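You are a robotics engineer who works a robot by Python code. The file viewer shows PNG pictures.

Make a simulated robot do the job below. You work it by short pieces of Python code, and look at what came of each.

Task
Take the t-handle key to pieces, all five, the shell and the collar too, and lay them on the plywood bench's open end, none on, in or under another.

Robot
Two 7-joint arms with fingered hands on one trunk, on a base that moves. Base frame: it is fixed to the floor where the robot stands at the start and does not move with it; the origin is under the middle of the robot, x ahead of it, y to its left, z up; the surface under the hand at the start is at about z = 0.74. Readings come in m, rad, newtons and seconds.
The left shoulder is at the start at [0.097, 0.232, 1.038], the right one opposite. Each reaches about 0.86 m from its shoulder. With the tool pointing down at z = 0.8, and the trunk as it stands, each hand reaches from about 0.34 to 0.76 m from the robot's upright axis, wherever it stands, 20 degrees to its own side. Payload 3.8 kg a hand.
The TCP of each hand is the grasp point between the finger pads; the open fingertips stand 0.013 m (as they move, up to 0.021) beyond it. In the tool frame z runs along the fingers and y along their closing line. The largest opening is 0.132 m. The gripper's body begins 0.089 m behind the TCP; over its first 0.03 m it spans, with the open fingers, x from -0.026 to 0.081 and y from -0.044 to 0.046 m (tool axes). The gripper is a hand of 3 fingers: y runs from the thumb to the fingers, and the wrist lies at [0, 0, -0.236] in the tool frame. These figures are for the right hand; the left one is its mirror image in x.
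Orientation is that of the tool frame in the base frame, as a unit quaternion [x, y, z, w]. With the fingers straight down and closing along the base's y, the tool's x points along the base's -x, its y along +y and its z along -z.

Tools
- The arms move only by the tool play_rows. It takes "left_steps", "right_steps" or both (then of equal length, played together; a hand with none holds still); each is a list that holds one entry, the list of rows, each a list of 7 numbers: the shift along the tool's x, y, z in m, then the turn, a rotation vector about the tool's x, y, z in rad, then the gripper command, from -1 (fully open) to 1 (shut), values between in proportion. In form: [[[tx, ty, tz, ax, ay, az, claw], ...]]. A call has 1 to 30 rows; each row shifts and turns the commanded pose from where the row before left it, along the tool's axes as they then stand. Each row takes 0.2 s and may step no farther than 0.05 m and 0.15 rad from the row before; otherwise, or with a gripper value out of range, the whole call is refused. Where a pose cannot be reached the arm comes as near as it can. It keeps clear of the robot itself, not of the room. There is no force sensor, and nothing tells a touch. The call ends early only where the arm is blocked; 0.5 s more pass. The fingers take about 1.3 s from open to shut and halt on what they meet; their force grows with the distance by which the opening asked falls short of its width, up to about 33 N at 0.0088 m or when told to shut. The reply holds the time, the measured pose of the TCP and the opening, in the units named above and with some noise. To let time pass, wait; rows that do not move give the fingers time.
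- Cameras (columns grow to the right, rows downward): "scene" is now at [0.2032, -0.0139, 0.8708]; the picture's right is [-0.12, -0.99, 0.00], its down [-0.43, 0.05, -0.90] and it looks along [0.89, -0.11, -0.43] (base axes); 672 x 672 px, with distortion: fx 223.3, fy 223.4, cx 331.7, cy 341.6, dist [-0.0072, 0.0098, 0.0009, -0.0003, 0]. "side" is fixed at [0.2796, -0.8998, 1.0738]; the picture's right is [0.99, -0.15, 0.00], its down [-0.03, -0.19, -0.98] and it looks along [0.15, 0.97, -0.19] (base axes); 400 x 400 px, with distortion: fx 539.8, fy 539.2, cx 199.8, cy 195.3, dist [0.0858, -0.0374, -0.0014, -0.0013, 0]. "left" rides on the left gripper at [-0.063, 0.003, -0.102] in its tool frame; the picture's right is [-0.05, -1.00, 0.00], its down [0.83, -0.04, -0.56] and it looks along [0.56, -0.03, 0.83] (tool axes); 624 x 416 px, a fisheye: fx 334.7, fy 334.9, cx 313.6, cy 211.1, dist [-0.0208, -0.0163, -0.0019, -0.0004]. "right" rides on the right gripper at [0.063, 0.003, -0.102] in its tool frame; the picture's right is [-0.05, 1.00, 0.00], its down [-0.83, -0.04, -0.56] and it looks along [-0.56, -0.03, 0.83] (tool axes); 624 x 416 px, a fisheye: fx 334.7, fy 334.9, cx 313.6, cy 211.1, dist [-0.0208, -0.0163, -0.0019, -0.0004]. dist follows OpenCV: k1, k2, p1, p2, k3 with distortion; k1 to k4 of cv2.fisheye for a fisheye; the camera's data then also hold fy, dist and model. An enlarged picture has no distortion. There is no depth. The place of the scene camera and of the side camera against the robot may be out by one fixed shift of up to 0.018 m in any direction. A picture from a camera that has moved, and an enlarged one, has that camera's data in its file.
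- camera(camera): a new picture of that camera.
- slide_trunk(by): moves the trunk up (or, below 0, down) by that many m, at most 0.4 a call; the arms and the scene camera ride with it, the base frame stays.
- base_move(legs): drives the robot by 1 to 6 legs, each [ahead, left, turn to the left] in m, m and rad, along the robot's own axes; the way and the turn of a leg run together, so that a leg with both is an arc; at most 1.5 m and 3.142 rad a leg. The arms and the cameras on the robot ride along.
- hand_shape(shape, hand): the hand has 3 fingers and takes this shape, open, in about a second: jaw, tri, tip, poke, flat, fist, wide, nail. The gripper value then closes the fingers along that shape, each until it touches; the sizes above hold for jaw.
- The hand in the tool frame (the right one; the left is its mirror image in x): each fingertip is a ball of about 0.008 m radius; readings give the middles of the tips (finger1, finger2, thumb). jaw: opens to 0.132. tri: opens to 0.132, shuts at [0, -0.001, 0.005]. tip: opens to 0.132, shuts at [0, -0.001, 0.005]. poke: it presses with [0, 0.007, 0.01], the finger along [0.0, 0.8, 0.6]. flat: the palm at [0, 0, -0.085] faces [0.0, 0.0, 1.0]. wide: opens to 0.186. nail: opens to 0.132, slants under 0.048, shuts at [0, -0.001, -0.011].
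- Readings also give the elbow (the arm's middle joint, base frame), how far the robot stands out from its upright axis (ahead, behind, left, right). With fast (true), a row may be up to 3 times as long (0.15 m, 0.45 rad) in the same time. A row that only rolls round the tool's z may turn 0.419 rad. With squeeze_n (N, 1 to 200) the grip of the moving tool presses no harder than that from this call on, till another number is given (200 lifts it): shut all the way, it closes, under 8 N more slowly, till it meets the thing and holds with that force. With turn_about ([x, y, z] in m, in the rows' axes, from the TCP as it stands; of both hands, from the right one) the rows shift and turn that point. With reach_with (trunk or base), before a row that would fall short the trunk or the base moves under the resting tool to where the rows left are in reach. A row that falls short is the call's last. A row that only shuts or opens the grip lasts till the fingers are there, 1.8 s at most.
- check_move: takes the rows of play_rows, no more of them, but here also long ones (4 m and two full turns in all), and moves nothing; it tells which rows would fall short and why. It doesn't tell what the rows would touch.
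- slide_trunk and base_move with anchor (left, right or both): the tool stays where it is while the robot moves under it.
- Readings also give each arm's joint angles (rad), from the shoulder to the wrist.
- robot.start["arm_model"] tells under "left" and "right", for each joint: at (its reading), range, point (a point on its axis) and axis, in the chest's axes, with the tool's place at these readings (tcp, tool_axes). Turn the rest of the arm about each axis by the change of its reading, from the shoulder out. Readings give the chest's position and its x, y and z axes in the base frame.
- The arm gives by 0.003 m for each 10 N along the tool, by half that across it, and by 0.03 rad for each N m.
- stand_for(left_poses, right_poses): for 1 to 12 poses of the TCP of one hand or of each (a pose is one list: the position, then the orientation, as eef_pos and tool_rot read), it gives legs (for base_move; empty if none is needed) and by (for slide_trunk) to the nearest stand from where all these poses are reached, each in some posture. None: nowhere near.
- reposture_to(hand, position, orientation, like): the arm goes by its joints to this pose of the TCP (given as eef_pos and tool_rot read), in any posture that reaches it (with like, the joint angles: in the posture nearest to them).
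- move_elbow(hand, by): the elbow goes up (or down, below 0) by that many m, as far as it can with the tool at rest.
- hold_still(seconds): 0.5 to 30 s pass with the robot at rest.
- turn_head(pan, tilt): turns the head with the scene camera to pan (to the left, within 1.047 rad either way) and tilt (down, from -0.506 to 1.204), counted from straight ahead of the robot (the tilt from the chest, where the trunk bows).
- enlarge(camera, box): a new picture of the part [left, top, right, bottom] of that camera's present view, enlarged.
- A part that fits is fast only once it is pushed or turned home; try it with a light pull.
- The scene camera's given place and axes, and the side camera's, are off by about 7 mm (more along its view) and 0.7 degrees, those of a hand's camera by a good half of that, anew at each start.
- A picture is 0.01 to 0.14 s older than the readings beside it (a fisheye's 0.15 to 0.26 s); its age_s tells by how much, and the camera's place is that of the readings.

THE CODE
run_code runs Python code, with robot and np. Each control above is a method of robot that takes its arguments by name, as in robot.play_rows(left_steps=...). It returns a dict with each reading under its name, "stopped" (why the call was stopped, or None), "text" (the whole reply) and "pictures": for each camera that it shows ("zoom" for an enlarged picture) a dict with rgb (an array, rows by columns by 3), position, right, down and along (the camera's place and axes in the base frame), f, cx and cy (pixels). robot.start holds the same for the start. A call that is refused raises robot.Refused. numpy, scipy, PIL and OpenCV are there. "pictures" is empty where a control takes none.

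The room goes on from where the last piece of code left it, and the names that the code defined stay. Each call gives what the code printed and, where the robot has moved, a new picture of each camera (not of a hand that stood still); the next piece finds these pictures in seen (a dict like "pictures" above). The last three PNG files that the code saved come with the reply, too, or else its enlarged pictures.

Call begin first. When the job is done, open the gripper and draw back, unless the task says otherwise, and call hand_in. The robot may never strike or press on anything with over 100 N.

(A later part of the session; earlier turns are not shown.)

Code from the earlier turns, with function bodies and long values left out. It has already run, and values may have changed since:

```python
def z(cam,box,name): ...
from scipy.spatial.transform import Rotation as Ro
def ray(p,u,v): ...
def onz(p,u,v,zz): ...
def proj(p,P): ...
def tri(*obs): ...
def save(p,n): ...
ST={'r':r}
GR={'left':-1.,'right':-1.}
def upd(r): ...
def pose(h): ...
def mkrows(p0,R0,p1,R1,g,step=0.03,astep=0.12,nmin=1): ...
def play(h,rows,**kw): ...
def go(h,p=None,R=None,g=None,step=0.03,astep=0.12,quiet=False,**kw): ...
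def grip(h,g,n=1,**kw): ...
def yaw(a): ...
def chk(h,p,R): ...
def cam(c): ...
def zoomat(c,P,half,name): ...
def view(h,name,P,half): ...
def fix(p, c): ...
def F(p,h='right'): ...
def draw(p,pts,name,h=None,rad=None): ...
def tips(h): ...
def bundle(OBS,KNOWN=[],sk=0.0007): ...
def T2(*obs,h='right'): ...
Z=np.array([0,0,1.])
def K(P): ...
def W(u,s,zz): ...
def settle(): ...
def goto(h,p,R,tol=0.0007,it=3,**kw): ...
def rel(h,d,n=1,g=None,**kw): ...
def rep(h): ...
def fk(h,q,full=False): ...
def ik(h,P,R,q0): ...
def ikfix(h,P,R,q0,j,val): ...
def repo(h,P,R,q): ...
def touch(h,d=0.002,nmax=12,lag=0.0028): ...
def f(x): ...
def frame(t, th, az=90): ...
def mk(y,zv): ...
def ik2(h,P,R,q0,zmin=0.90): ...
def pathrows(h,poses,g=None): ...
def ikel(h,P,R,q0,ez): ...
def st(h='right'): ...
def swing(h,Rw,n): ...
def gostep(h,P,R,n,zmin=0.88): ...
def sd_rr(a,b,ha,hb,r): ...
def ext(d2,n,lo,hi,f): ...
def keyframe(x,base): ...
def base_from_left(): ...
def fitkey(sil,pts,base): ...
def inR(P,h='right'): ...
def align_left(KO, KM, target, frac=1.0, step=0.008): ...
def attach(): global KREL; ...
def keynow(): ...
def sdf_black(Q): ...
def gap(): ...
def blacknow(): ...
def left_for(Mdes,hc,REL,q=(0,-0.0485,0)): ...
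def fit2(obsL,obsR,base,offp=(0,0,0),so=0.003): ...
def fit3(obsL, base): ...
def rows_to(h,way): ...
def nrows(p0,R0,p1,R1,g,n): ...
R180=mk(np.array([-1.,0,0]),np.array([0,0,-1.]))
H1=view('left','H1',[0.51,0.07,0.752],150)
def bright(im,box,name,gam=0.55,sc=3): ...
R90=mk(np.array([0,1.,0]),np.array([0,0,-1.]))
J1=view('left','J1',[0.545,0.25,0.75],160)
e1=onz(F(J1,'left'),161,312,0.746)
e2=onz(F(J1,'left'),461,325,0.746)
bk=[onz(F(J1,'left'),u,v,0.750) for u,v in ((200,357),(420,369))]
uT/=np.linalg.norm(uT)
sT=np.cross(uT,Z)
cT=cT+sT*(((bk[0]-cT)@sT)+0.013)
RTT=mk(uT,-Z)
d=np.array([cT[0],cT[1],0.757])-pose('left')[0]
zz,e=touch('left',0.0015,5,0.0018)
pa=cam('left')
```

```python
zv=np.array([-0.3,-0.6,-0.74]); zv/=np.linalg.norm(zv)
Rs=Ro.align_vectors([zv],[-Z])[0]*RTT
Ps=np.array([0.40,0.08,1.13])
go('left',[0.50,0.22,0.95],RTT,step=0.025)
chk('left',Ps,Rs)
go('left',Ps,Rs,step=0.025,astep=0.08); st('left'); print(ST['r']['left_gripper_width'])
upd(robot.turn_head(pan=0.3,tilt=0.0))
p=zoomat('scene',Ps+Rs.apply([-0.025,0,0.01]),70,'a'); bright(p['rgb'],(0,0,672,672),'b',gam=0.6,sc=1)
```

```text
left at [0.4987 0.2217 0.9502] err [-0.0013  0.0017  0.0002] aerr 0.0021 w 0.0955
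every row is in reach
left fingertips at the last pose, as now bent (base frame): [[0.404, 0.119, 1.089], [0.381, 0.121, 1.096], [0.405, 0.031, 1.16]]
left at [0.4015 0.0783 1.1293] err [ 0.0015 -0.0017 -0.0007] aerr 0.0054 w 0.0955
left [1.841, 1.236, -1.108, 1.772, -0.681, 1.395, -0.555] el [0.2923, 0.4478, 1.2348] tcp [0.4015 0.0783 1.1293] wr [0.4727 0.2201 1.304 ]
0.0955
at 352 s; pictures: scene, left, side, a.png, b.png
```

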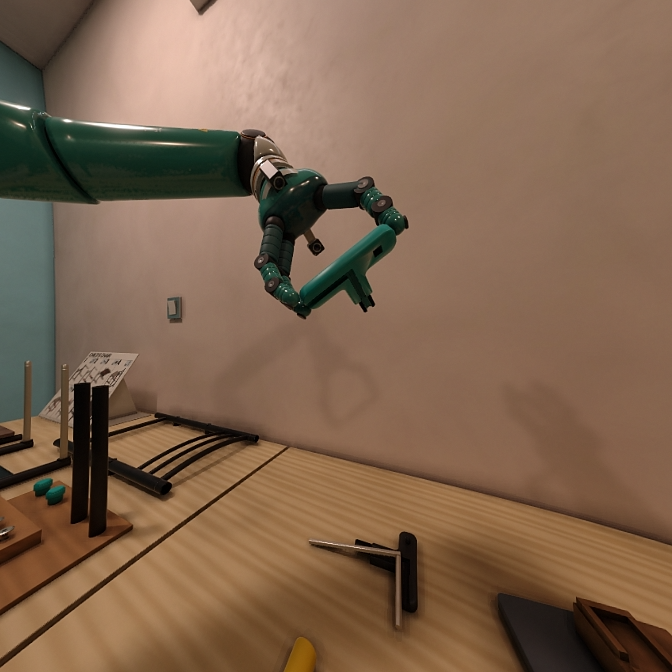

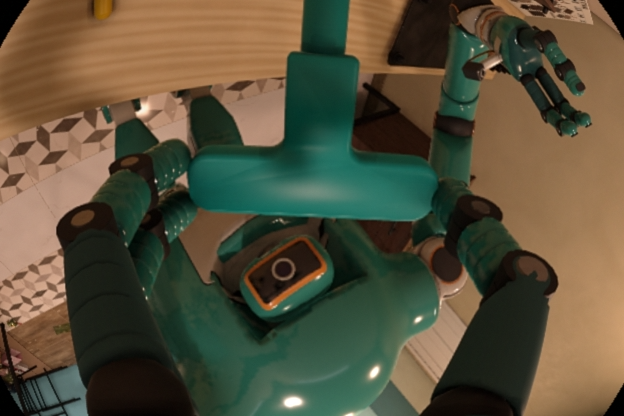

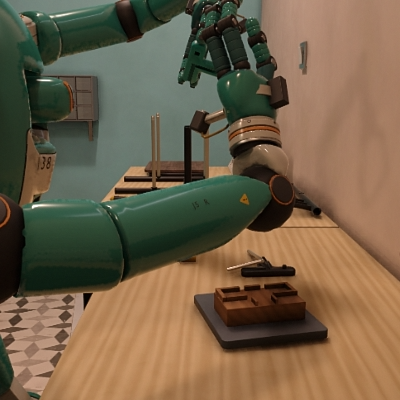

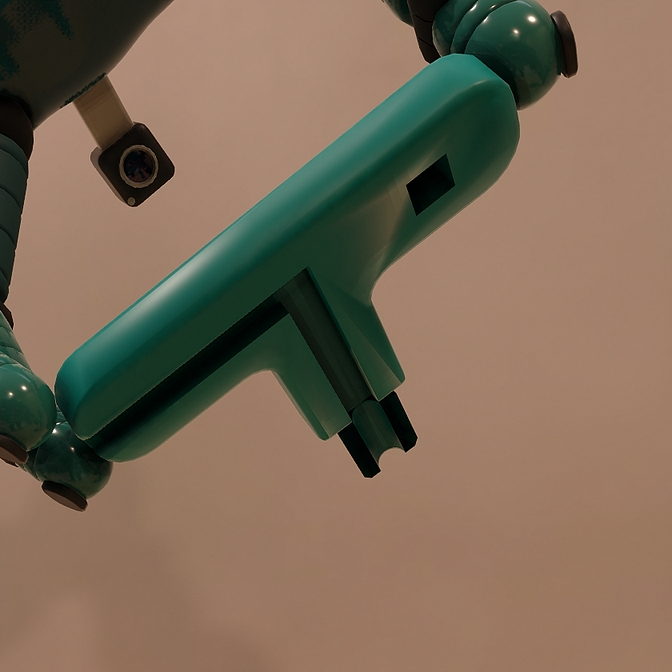

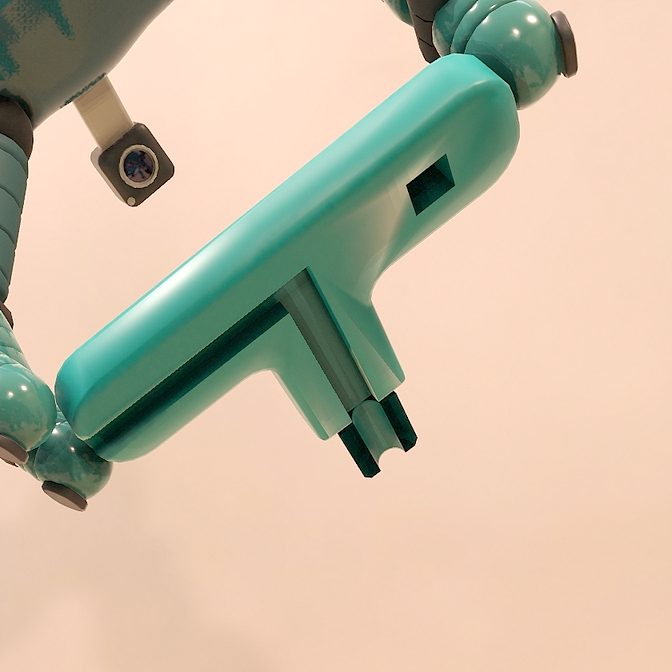

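```python
go('left',[0.50,0.22,0.97],R90,step=0.025,astep=0.08)
go('left',[0.545,0.27,0.78],R90,step=0.025)
upd(robot.turn_head(pan=0.4,tilt=0.45))
rel('left',[0,0,0.759-pose('left')[0][2]],n=4)
zz,e=touch('left',0.0015,8,0.0022); rel('left',[0,0,max(e,0)])
play('left',[[0,0,0,0,0,0,g] for g in (-0.4,-0.46,-0.52,-0.58,-0.66,-0.74)]); print(ST['r']['left_gripper_width'])
rel('left',[0,0,0.09],n=6); settle()
```

```text
left at [0.5018 0.2192 0.9694] err [ 0.0018 -0.0008 -0.0006] aerr 0.0066 w 0.0955
left at [0.543  0.2702 0.7816] err [-0.002   0.0002  0.0016] aerr 0.0049 w 0.0894
[(np.float64(0.7574), np.float64(-0.0011)), (np.float64(0.7562), np.float64(-0.0008)), (np.float64(0.756), np.float64(0.0005)), (np.float64(0.7557), np.float64(0.0017)), (np.float64(0.7555), np.float64(0.003))]
0.1139
at 367 s; pictures: scene, left, side
```

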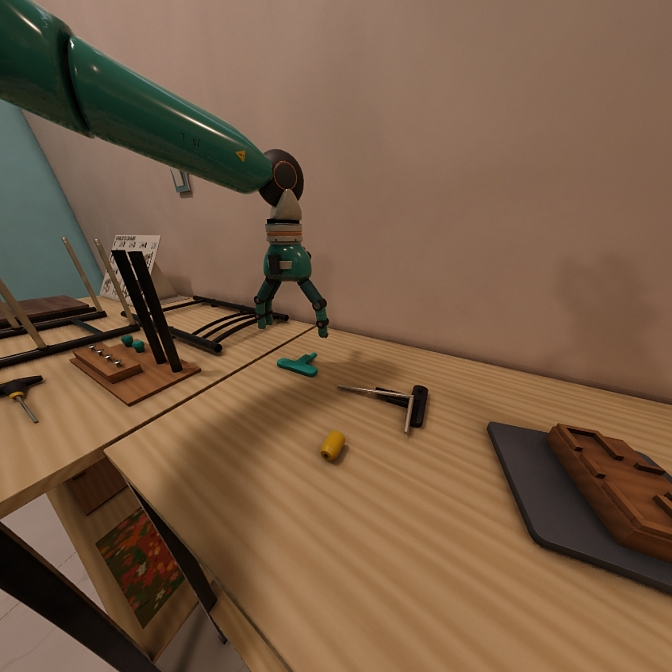

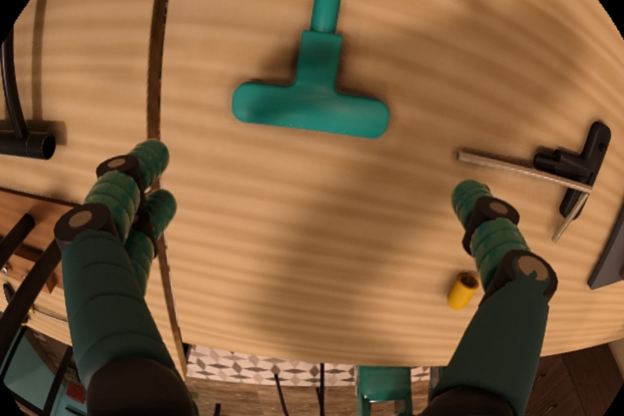

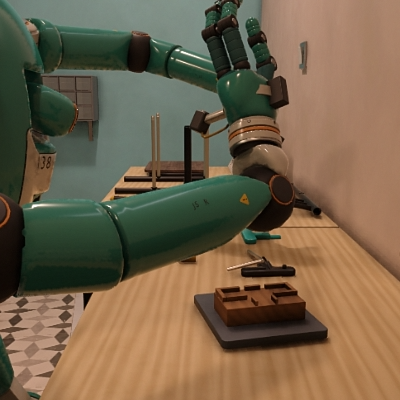

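```python
f1=onz(F(H1,'left'),268,432,0.749); f2=onz(F(H1,'left'),507,448,0.749); print(f1,f2,np.linalg.norm(f1-f2))
bk=[onz(F(H1,'left'),u,v,0.752) for u,v in ((285,462),(485,478))]; print(bk)
uK=bk[0]-bk[1]; uK/=np.linalg.norm(uK); sK=np.cross(uK,Z); cK=(f1+f2)/2; cK=cK+sK*(((bk[0]-cK)@sK)+0.0135); print(uK,sK,cK)
RW=mk(-sK,-Z); PW=cK-uK*0.029
go('left',[0.54,0.10,0.86],R180,g=0.1)
go('left',[PW[0],PW[1],0.85],Ro.from_euler('z',45,degrees=True)*R180)
chk('left',[PW[0],PW[1],0.79],RW)
go('left',[PW[0],PW[1],0.785],RW); st('left')
K1=view('left','K1',PW,120)
```

```text
[0.4793 0.0243 0.749 ] [0.5778 0.0219 0.749 ] 0.09852157215337554
[array([0.486 , 0.0113, 0.752 ]), array([0.5703, 0.0075, 0.752 ])]
[-0.999   0.0447  0.    ] [ 0.0447  0.999  -0.    ] [0.5285 0.0229 0.749 ]
left at [0.5402 0.1006 0.8588] err [ 0.0002  0.0006 -0.0012] aerr 0.0035 w 0.0597
left at [0.5566 0.0191 0.8516] err [-0.0009 -0.0025  0.0016] aerr 0.0042 w 0.0597
every row is in reach
left fingertips at the last pose, as now bent (base frame): [[0.544, -0.013, 0.784], [0.568, -0.015, 0.784], [0.56, 0.062, 0.785]]
left at [0.5584 0.023  0.7844] err [ 0.0009  0.0014 -0.0006] aerr 0.006 w 0.0597
left [1.731, 0.463, -1.6, 1.101, -1.501, 1.227, 2.525] el [0.3779, 0.2442, 1.1175] tcp [0.5584 0.023  0.7844] wr [0.5585 0.0232 1.0204]
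at 374 s; pictures: scene, left, side, K1.png
```

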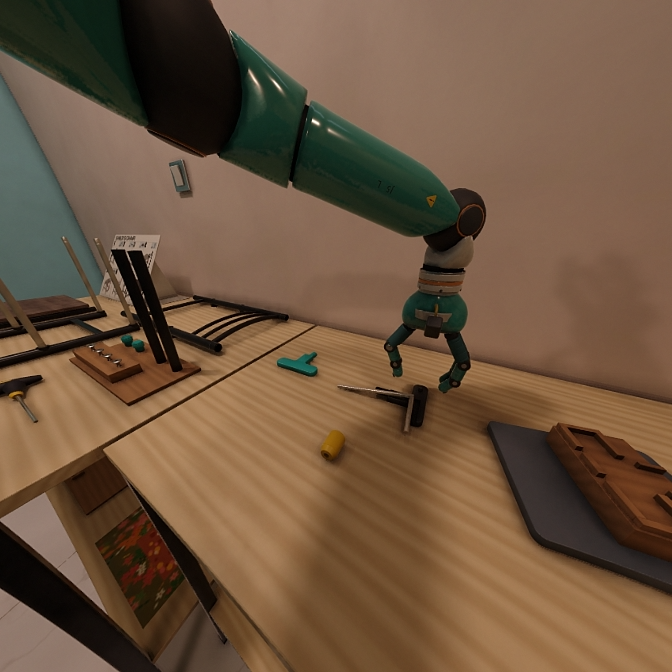

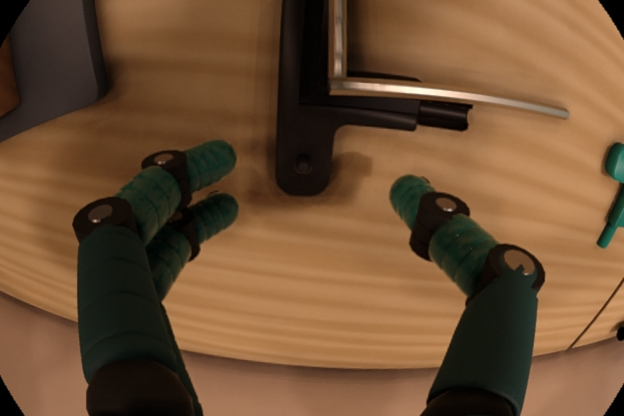

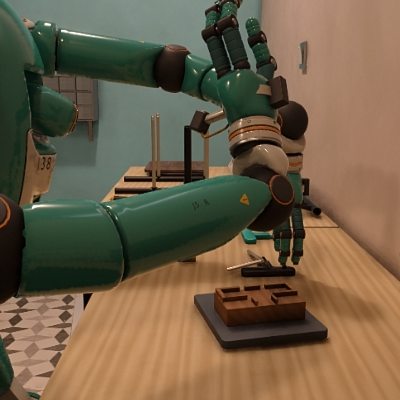

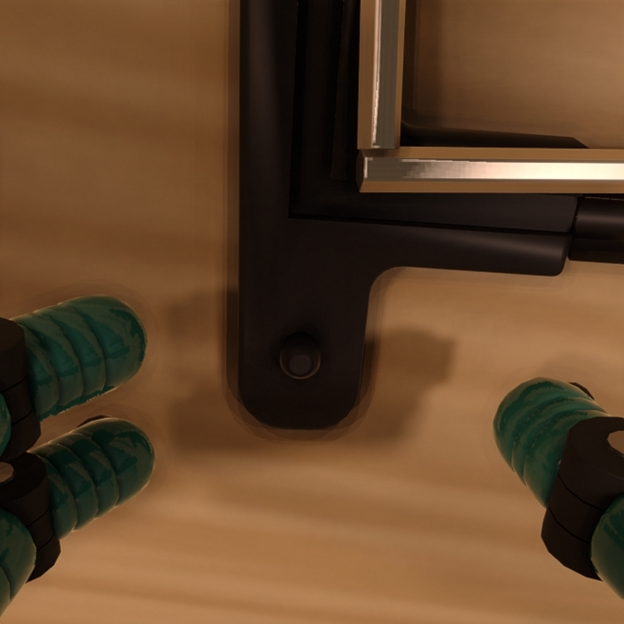

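```python
FK1=F(K1,'left')
w1=onz(FK1,240,350,0.751); w2=onz(FK1,364,350,0.751); we=onz(FK1,300,429,0.751); wn=onz(FK1,470,271,0.751); print(w1,w2,we,wn)
PW=np.array([we[0]-0.0235,(w1[1]+w2[1])/2+0.001,0.760]); print(PW)
go('left',PW+[0,0,0.006],RW,g=0.3,step=0.008); settle()
d=PW-pose('left')[0]; d[:2]*=0.6; rel('left',d,n=2)
zz,e=touch('left',0.0015,6,0.0018); rel('left',[0,0,max(e,0)+0.0003])
grip('left',0.5); grip('left',1.0,squeeze_n=10); print(tips('left'))
zoomat('scene',[0.52,0.04,0.75],50,'a')
rel('left',[0.006,-0.006,0],n=3); rel('left',[0.024,-0.024,0],n=12); settle()
print(ST['r']['left_gripper_width'])
zoomat('scene',[0.52,0.04,0.75],55,'b')
```

```text
[0.558  0.0059 0.751 ] [0.5577 0.0313 0.751 ] [0.5768 0.0181 0.751 ] [0.5409 0.051  0.751 ]
[0.5533 0.0196 0.76  ]
left at [0.5529 0.0183 0.7655] err [-0.0004 -0.0013 -0.0005] aerr 0.0058 w 0.0448
[(np.float64(0.7594), np.float64(-0.0001)), (np.float64(0.7579), np.float64(-0.0001)), (np.float64(0.7565), np.float64(-0.0)), (np.float64(0.7542), np.float64(-0.0008)), (np.float64(0.7538), np.float64(0.0003)), (np.float64(0.7537), np.float64(0.0017))]
left width 0.0345 tips [[-0.0113, 0.0246, 0.0049], [0.0113, 0.0246, 0.0049], [-0.0003, -0.0249, 0.003]]
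left width 0.0265 tips [[-0.0114, 0.0199, 0.0041], [0.0118, 0.0199, 0.0034], [-0.0002, -0.0191, 0.0031]]
[[ 0.5397  0.0007  0.7498]
 [ 0.5629 -0.0003  0.7504]
 [ 0.5527  0.0392  0.7506]]
0.0262
at 386 s; pictures: scene, left, side, a.png, b.png
```

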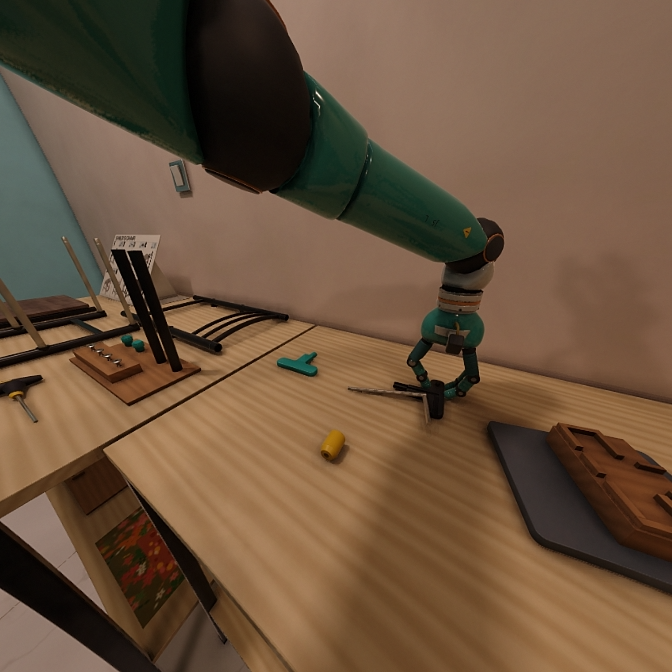

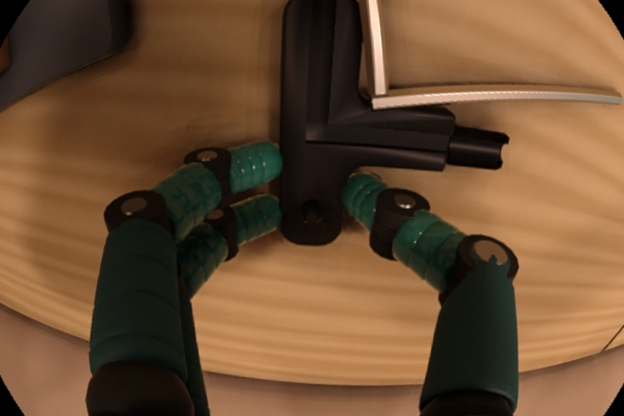

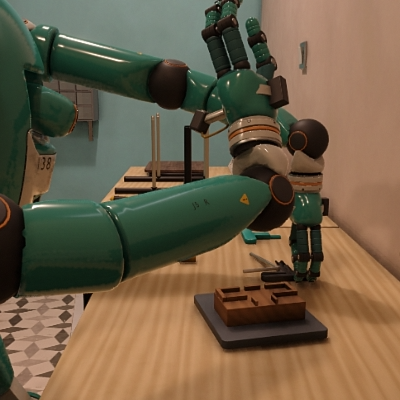

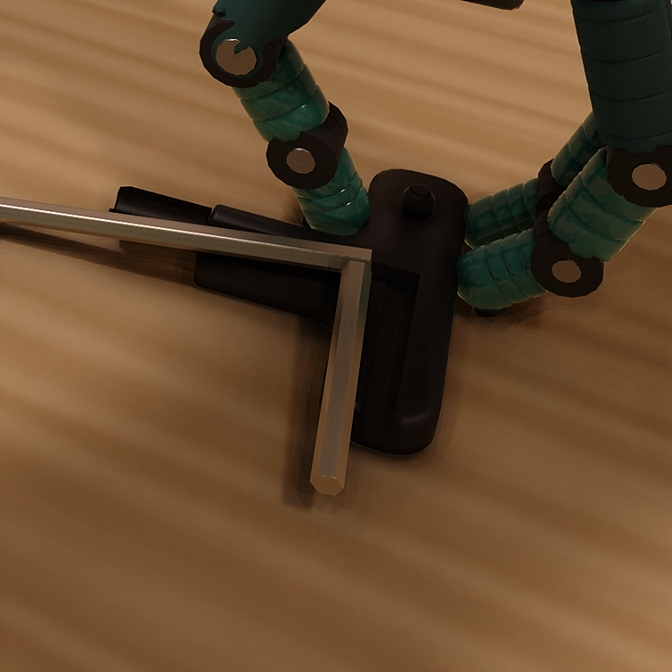

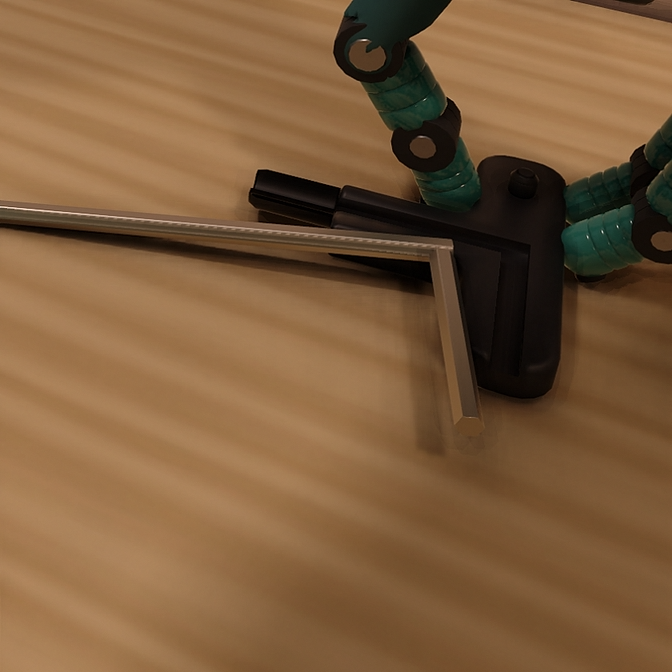

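```python
play('left',[[0,0,0,0,0,0,g] for g in (0.62,0.55,0.48,0.4)])
rel('left',[0,0,0.07],n=5)
go('left',[0.55,0.05,0.83],Ro.from_euler('z',45,degrees=True)*R180,g=-0.5)
go('left',[0.56,0.07,0.82],R180)
K2=view('left','K2',[0.53,0.05,0.752],150)
go('left',[0.50,0.08,0.81],R180)
K3=view('left','K3',[0.53,0.05,0.752],150)
```

```text
left at [0.5497 0.0524 0.8293] err [-0.0003  0.0024 -0.0007] aerr 0.0054 w 0.0989
left at [0.5598 0.0691 0.8216] err [-0.0002 -0.0009  0.0016] aerr 0.0102 w 0.0989
left at [0.4989 0.0808 0.8081] err [-0.0011  0.0008 -0.0019] aerr 0.0087 w 0.0989
at 395 s; pictures: scene, left, side, K2.png, K3.png
```

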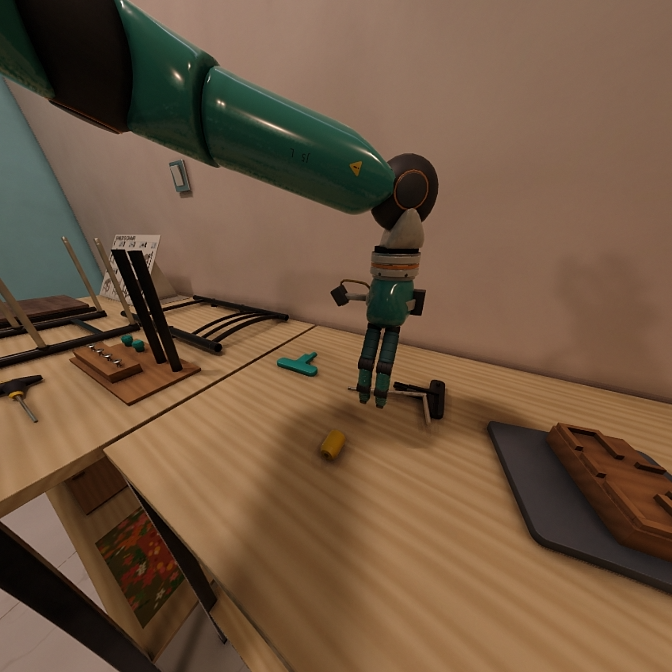

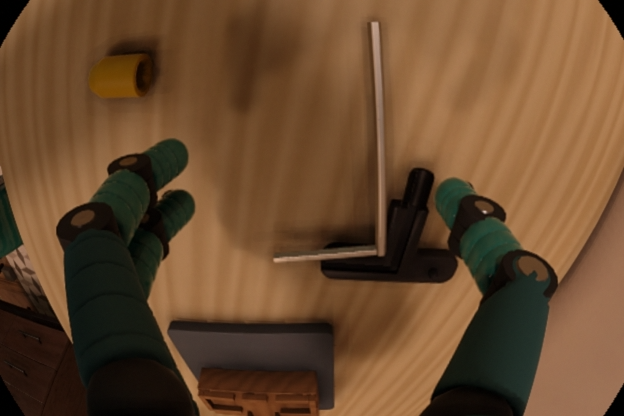

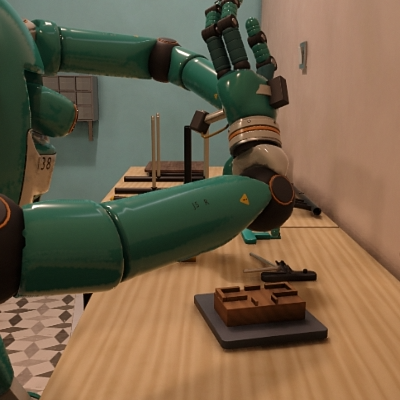

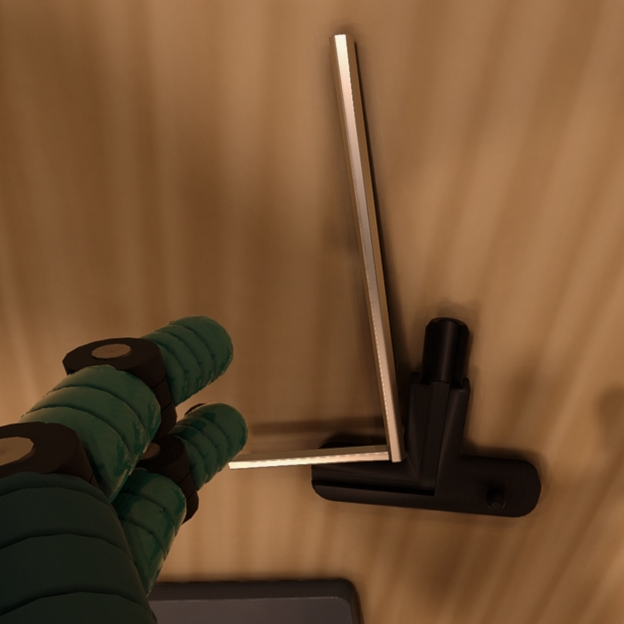

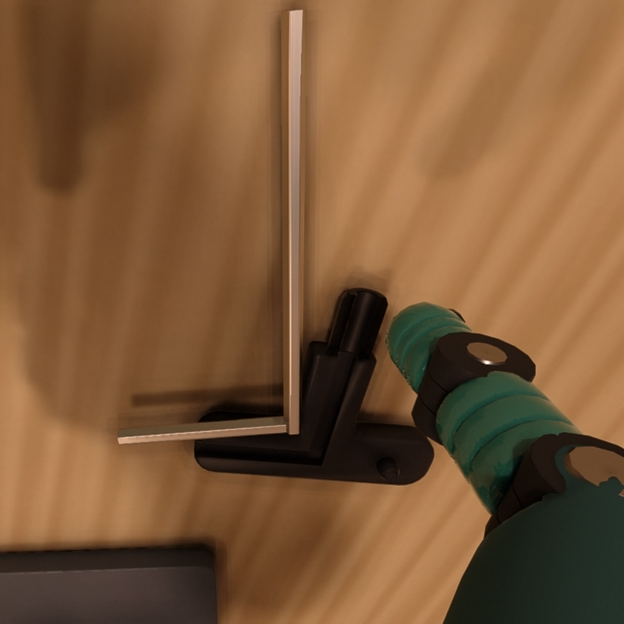

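```python
Lt,e=T2((K2,343,36),(K3,292,12),h='left'); print('long tip',Lt,e)
Lc,e=T2((K2,396,459),(K3,293,432),h='left'); print('corner',Lc,e)
Ls,e=T2((K2,230,465),(K3,119,437),h='left'); print('short tip',Ls,e)
sp,e=T2((K2,447,322),(K3,365,293),h='left'); print('spigot',sp,e)
sL=(Lt-Lc)*[1,1,0]; sL/=np.linalg.norm(sL); uL=np.cross(Z,sL)
PN=Lc+(Lt-Lc)*((sp[1]+0.021-Lc[1])/(Lt[1]-Lc[1])); print(PN,np.linalg.norm(PN-Lc))
RN=mk(uL,-Z)
upd(robot.hand_shape(shape='nail',hand='left')); GR['left']=-1
grip('left',0.62)
go('left',[PN[0],PN[1],0.775],RN,step=0.015); settle()
go('left',[PN[0],PN[1],0.756],RN,step=0.01); settle(); print(tips('left'))
K4=view('left','K4',PN,100); zoomat('scene',PN,45,'b')
```

```text
long tip [0.5252 0.1445 0.7385] [0.0005, 0.0005]
corner [0.5443 0.009  0.7565] [0.0005, 0.0005]
short tip [0.4767 0.0012 0.7552] [0.0002, 0.0002]
spigot [0.5609 0.0656 0.7497] [0.0002, 0.0002]
[0.5334 0.0866 0.7462] 0.07906761927723203
left width 0.0256 tips [[-0.0124, 0.0203, -0.0113], [0.0122, 0.02, -0.0114], [0.0002, -0.0218, -0.0122]]
left at [0.5327 0.0865 0.776 ] err [-0.0007 -0.0001  0.001 ] aerr 0.0057 w 0.0252
left at [0.533  0.0874 0.7569] err [-0.0004  0.0008  0.0009] aerr 0.0044 w 0.0252
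[[0.5112 0.0968 0.768 ]
 [0.5138 0.0725 0.7674]
 [0.5547 0.0904 0.7689]]
at 402 s; pictures: scene, left, side, K4.png, b.png
```

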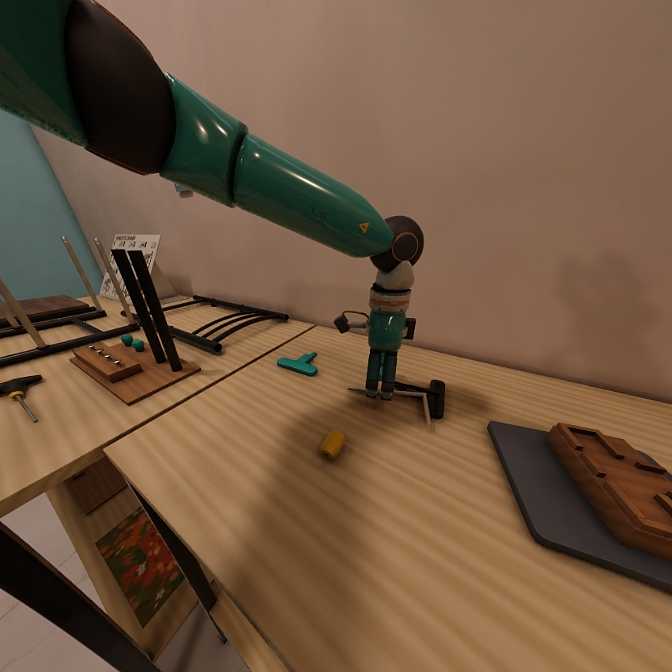

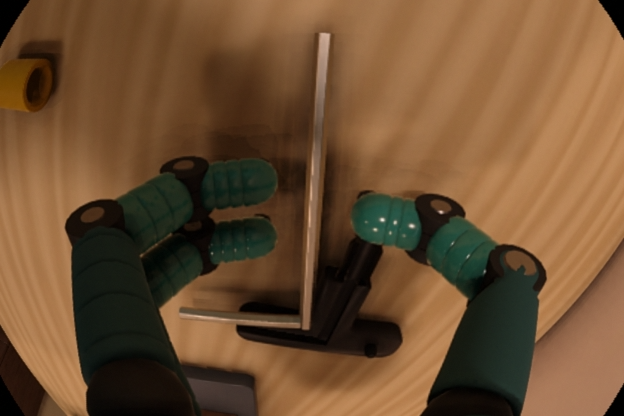

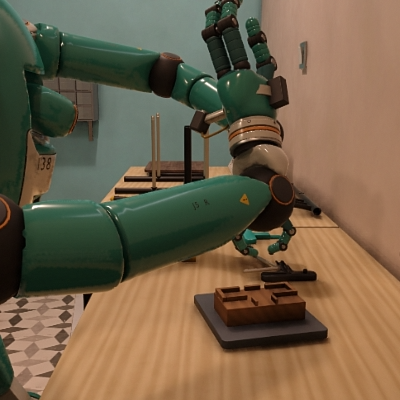

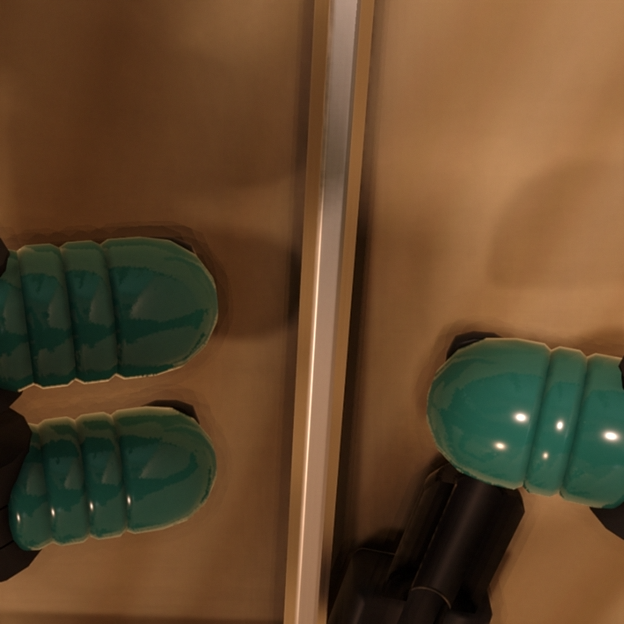

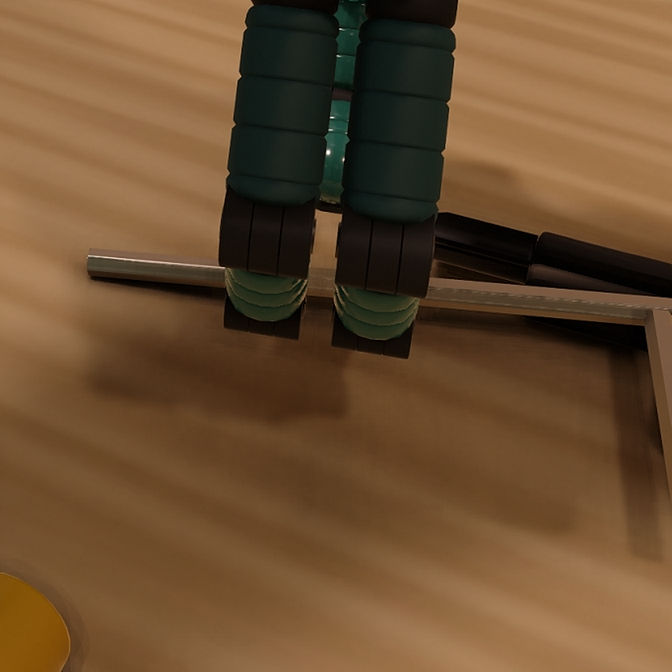

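```python
rel('left',[0,0,-0.012],n=3)
zz,e=touch('left',0.0015,8,0.0018); rel('left',[0,0,max(e,0)-0.0003]); print(tips('left'))
grip('left',1.0,squeeze_n=6); settle(); print(tips('left'))
zoomat('left',PN,100,'a')
rel('left',[0,0.004,0.008],n=2); print(ST['r']['left_gripper_width'])
zoomat('scene',PN-[0,0.02,0],55,'b'); zoomat('side',PN-[0,0.03,0],45,'c')
```

```text
[(np.float64(0.7424), np.float64(0.0012)), (np.float64(0.7413), np.float64(0.0016)), (np.float64(0.738), np.float64(-0.0002)), (np.float64(0.7391), np.float64(0.0024))]
[[0.5123 0.0956 0.7516]
 [0.5149 0.0713 0.751 ]
 [0.5558 0.0892 0.7525]]
left width 0.0023 tips [[-0.0128, 0.0064, -0.0108], [0.0126, 0.0081, -0.0113], [-0.001, -0.0109, -0.0119]]
[[0.525  0.0986 0.751 ]
 [0.527  0.0732 0.7515]
 [0.5438 0.0894 0.7521]]
0.0015
at 409 s; pictures: scene, left, side, a.png, b.png, c.png
```

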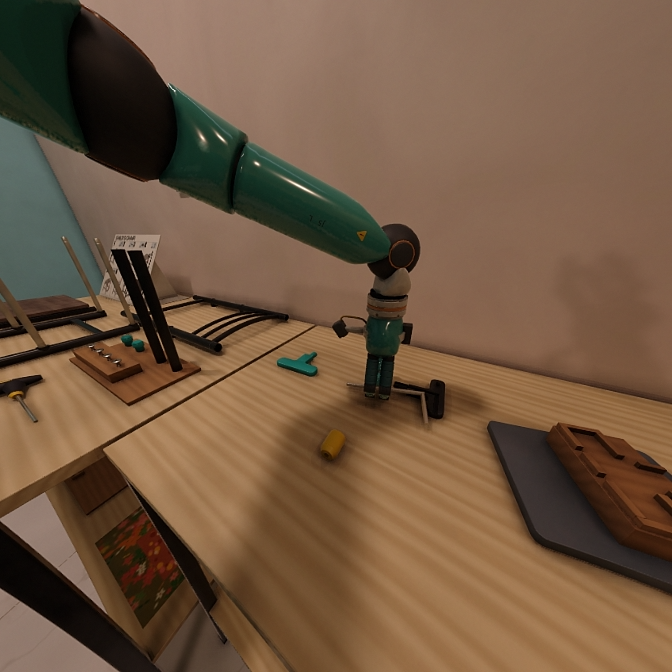

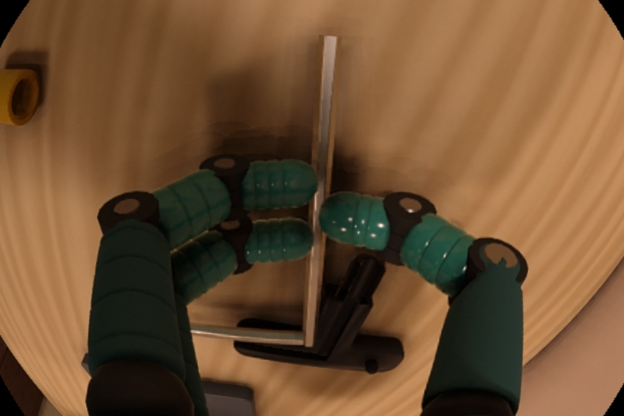

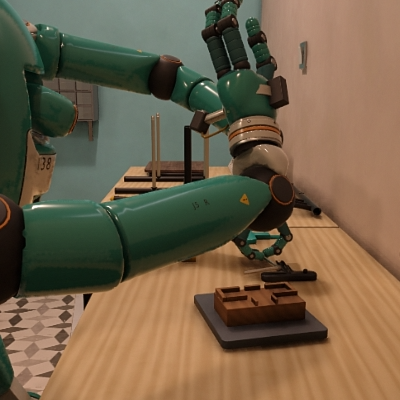

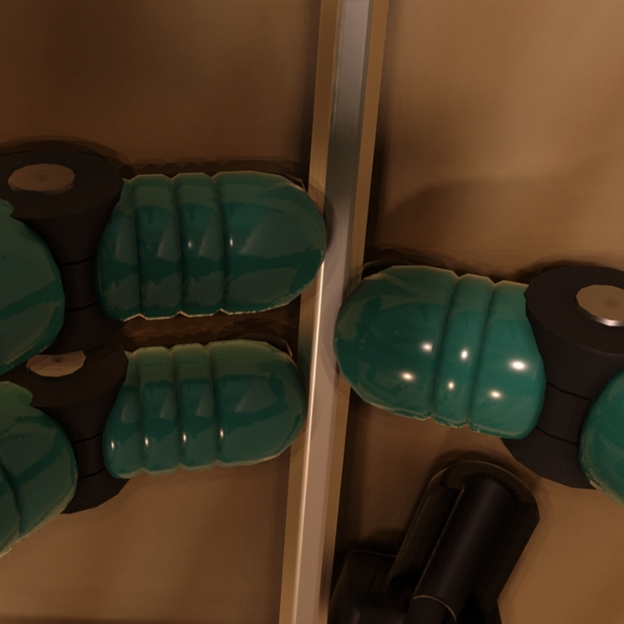

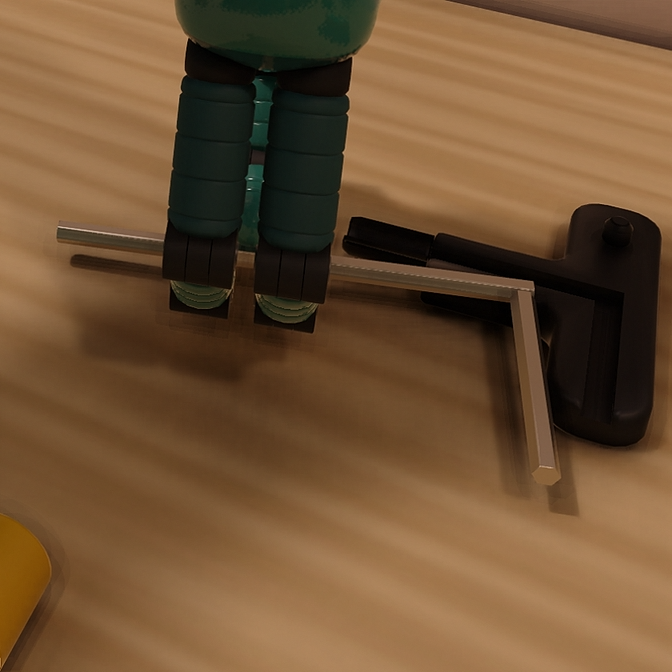

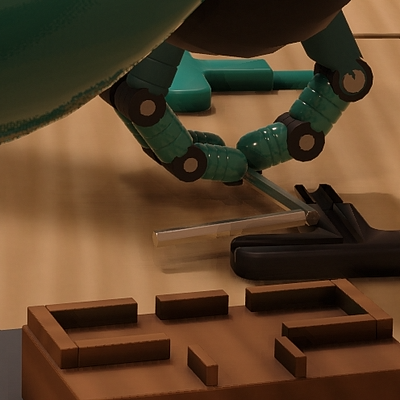

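```python
rel('left',[-0.035,0.025,0.0],n=8); print(ST['r']['left_gripper_width'])
zz,e=touch('left',0.002,7,0.002); rel('left',[0,0,max(e,0)+0.0005])
play('left',[[0,0,0,0,0,0,g] for g in (0.92,0.86,0.8,0.74,0.68)])
rel('left',[0,0,0.06],n=6)
upd(robot.hand_shape(shape='jaw',hand='left')); GR['left']=-1
go('left',[0.555,0.02,0.81],R180,g=-0.9)
K5=view('left','K5',[0.55,0.01,0.752],170)
```

```text
0.0009
[(np.float64(0.7466), np.float64(0.0001)), (np.float64(0.7454), np.float64(0.0009)), (np.float64(0.7424), np.float64(-0.0001)), (np.float64(0.7401), np.float64(-0.0004)), (np.float64(0.7383), np.float64(-0.0002)), (np.float64(0.7371), np.float64(0.0006)), (np.float64(0.7356), np.float64(0.0011))]
left at [0.5557 0.0193 0.8106] err [ 0.0007 -0.0007  0.0006] aerr 0.0095 w 0.1249
at 422 s; pictures: scene, left, side, K5.png
```

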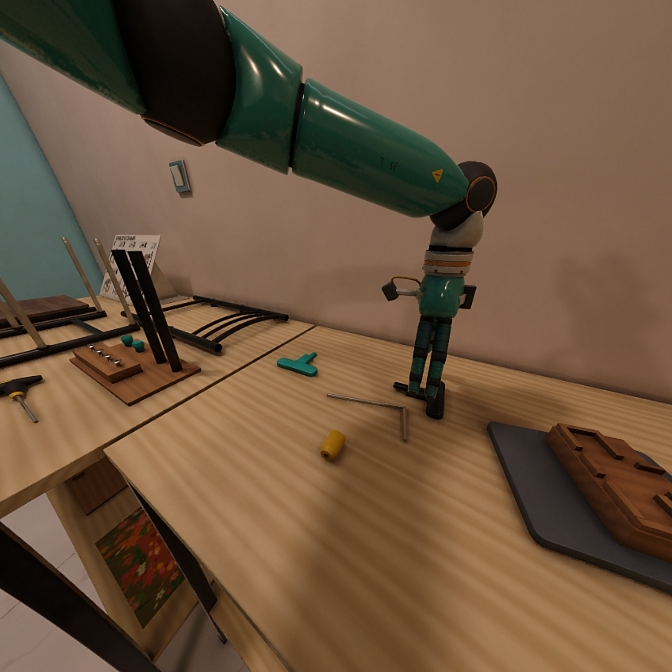

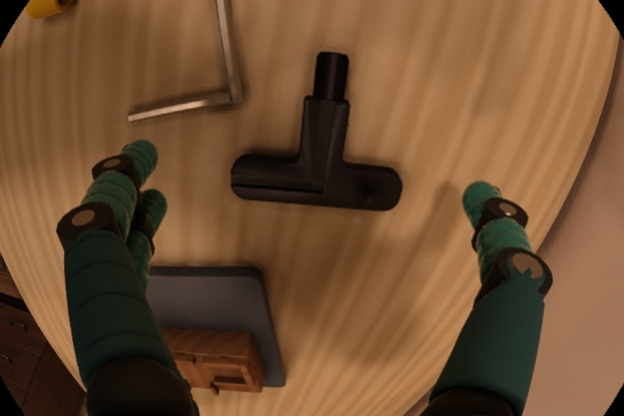

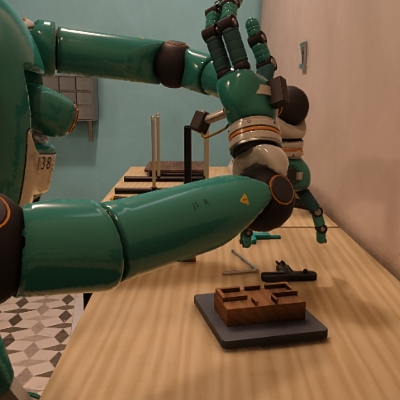

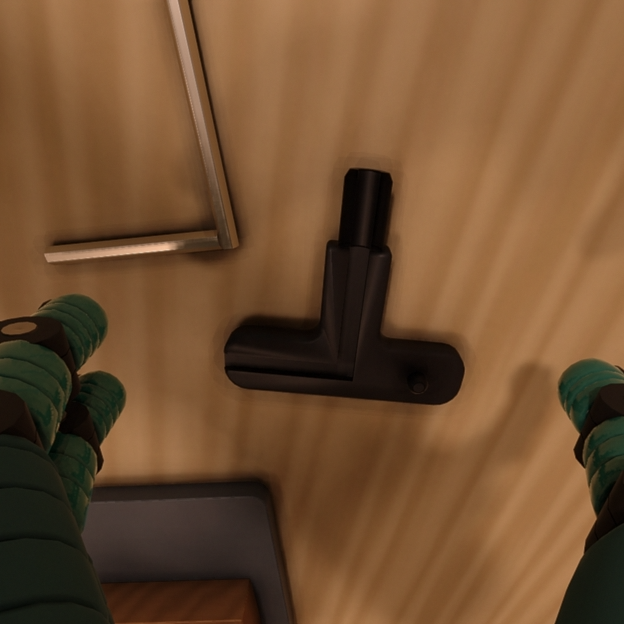

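```python
bright(K5['rgb'],(205,150,485,420),'a',gam=0.5,sc=3)
FK=F(K5,'left')
f1=onz(FK,224,358,0.749); f2=onz(FK,465,372,0.749); print(f1,f2,np.linalg.norm(f1-f2))
bk=[onz(FK,u,v,0.752) for u,v in ((245,389),(440,405))]
uK=bk[0]-bk[1]; uK/=np.linalg.norm(uK); sK=np.cross(uK,Z); cK=(f1+f2)/2; cK=cK+sK*(((bk[0]-cK)@sK)+0.0135); print(uK,sK,cK)
RK=mk(uK,-Z)
go('left',[cK[0],cK[1],0.775],RK,g=-0.8,step=0.012); settle()
d=np.array([cK[0],cK[1],0.758])-pose('left')[0]; d[:2]*=0.7; rel('left',d,n=3)
zz,e=touch('left',0.0015,6,0.0018); rel('left',[0,0,max(e,0)])
grip('left',-0.62); grip('left',1.0,squeeze_n=10); settle(); print(tips('left'))
rel('left',[0,0,0.025],n=5); print(ST['r']['left_gripper_width'],ST['r']['left_fingertips'])
zoomat('scene',cK+[0,0.01,0.02],50,'b')
```

```text
[ 0.5095 -0.0048  0.749 ] [ 0.6091 -0.0062  0.749 ] 0.0995604124460283
[-0.9989  0.0459  0.    ] [ 0.0459  0.9989 -0.    ] [ 0.5593 -0.0058  0.749 ]
left at [ 0.5581 -0.0051  0.7733] err [-0.0012  0.0007 -0.0017] aerr 0.0061 w 0.1177
[(np.float64(0.757), np.float64(0.0)), (np.float64(0.7549), np.float64(-0.0006)), (np.float64(0.7537), np.float64(-0.0003)), (np.float64(0.7533), np.float64(0.0008)), (np.float64(0.753), np.float64(0.002))]
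left width 0.1044 tips [[-0.0116, 0.0607, 0.0043], [0.012, 0.0631, 0.0054], [-0.0005, -0.0621, 0.004]]
left width 0.0956 tips [[-0.012, 0.0552, 0.0048], [0.0115, 0.0553, 0.0047], [0.0, -0.0568, 0.0053]]
[[ 0.5036  0.0085  0.7494]
 [ 0.5024 -0.015   0.7496]
 [ 0.6146 -0.0088  0.7506]]
0.0945 [[-0.012, 0.0552, 0.0048], [0.0115, 0.0553, 0.0047], [0.0002, -0.0565, 0.0038]]
at 432 s; pictures: scene, left, side, a.png, b.png
```

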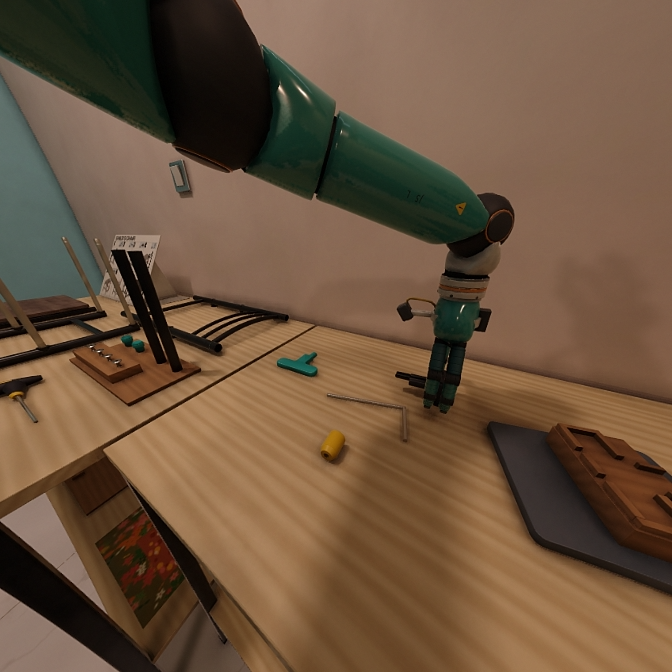

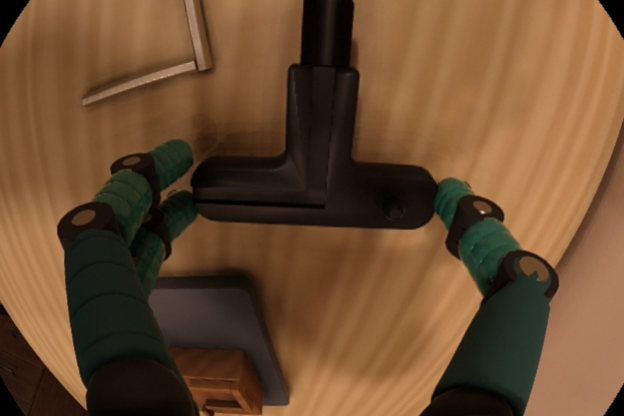

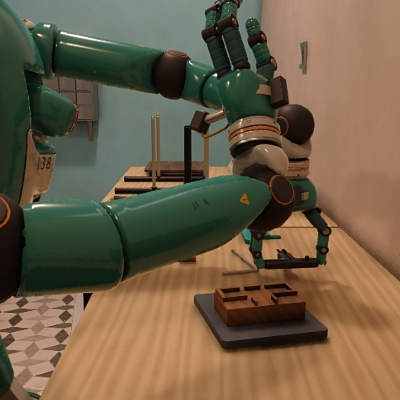

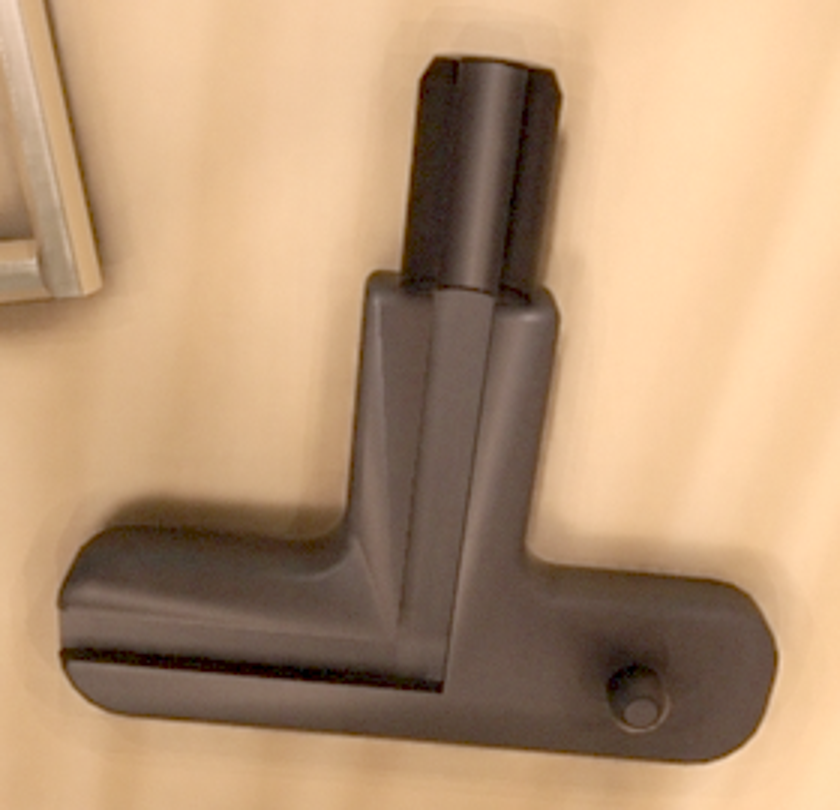

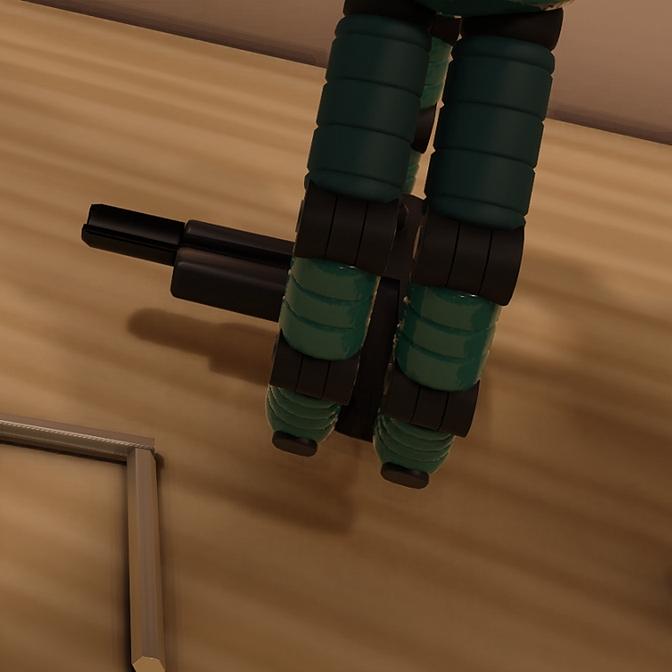

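```python
rel('left',[0,0,0.025],n=2)
go('left',[0.41,0.25,0.80],R180,step=0.03); st('left')
rel('left',[0,0,0.759-pose('left')[0][2]],n=5)
zz,e=touch('left',0.0015,8,0.002); rel('left',[0,0,max(e,0)])
play('left',[[0,0,0,0,0,0,g] for g in (-0.4,-0.46,-0.52,-0.58,-0.66,-0.74)]); print(ST['r']['left_gripper_width'])
rel('left',[0,0,0.10],n=6); settle()
```

```text
left at [0.4075 0.252  0.8013] err [-0.0025  0.002   0.0013] aerr 0.0062 w 0.0944
left [1.62, 1.312, -1.667, 2.07, -1.702, 1.108, 1.141] el [0.2715, 0.4822, 1.176] tcp [0.4075 0.252  0.8013] wr [0.4082 0.2521 1.0372]
[(np.float64(0.7576), np.float64(-0.0003)), (np.float64(0.7557), np.float64(-0.0007)), (np.float64(0.7534), np.float64(-0.0015)), (np.float64(0.7534), np.float64(0.0)), (np.float64(0.7532), np.float64(0.0013)), (np.float64(0.753), np.float64(0.0026))]
0.1159
at 444 s; pictures: scene, left, side
```

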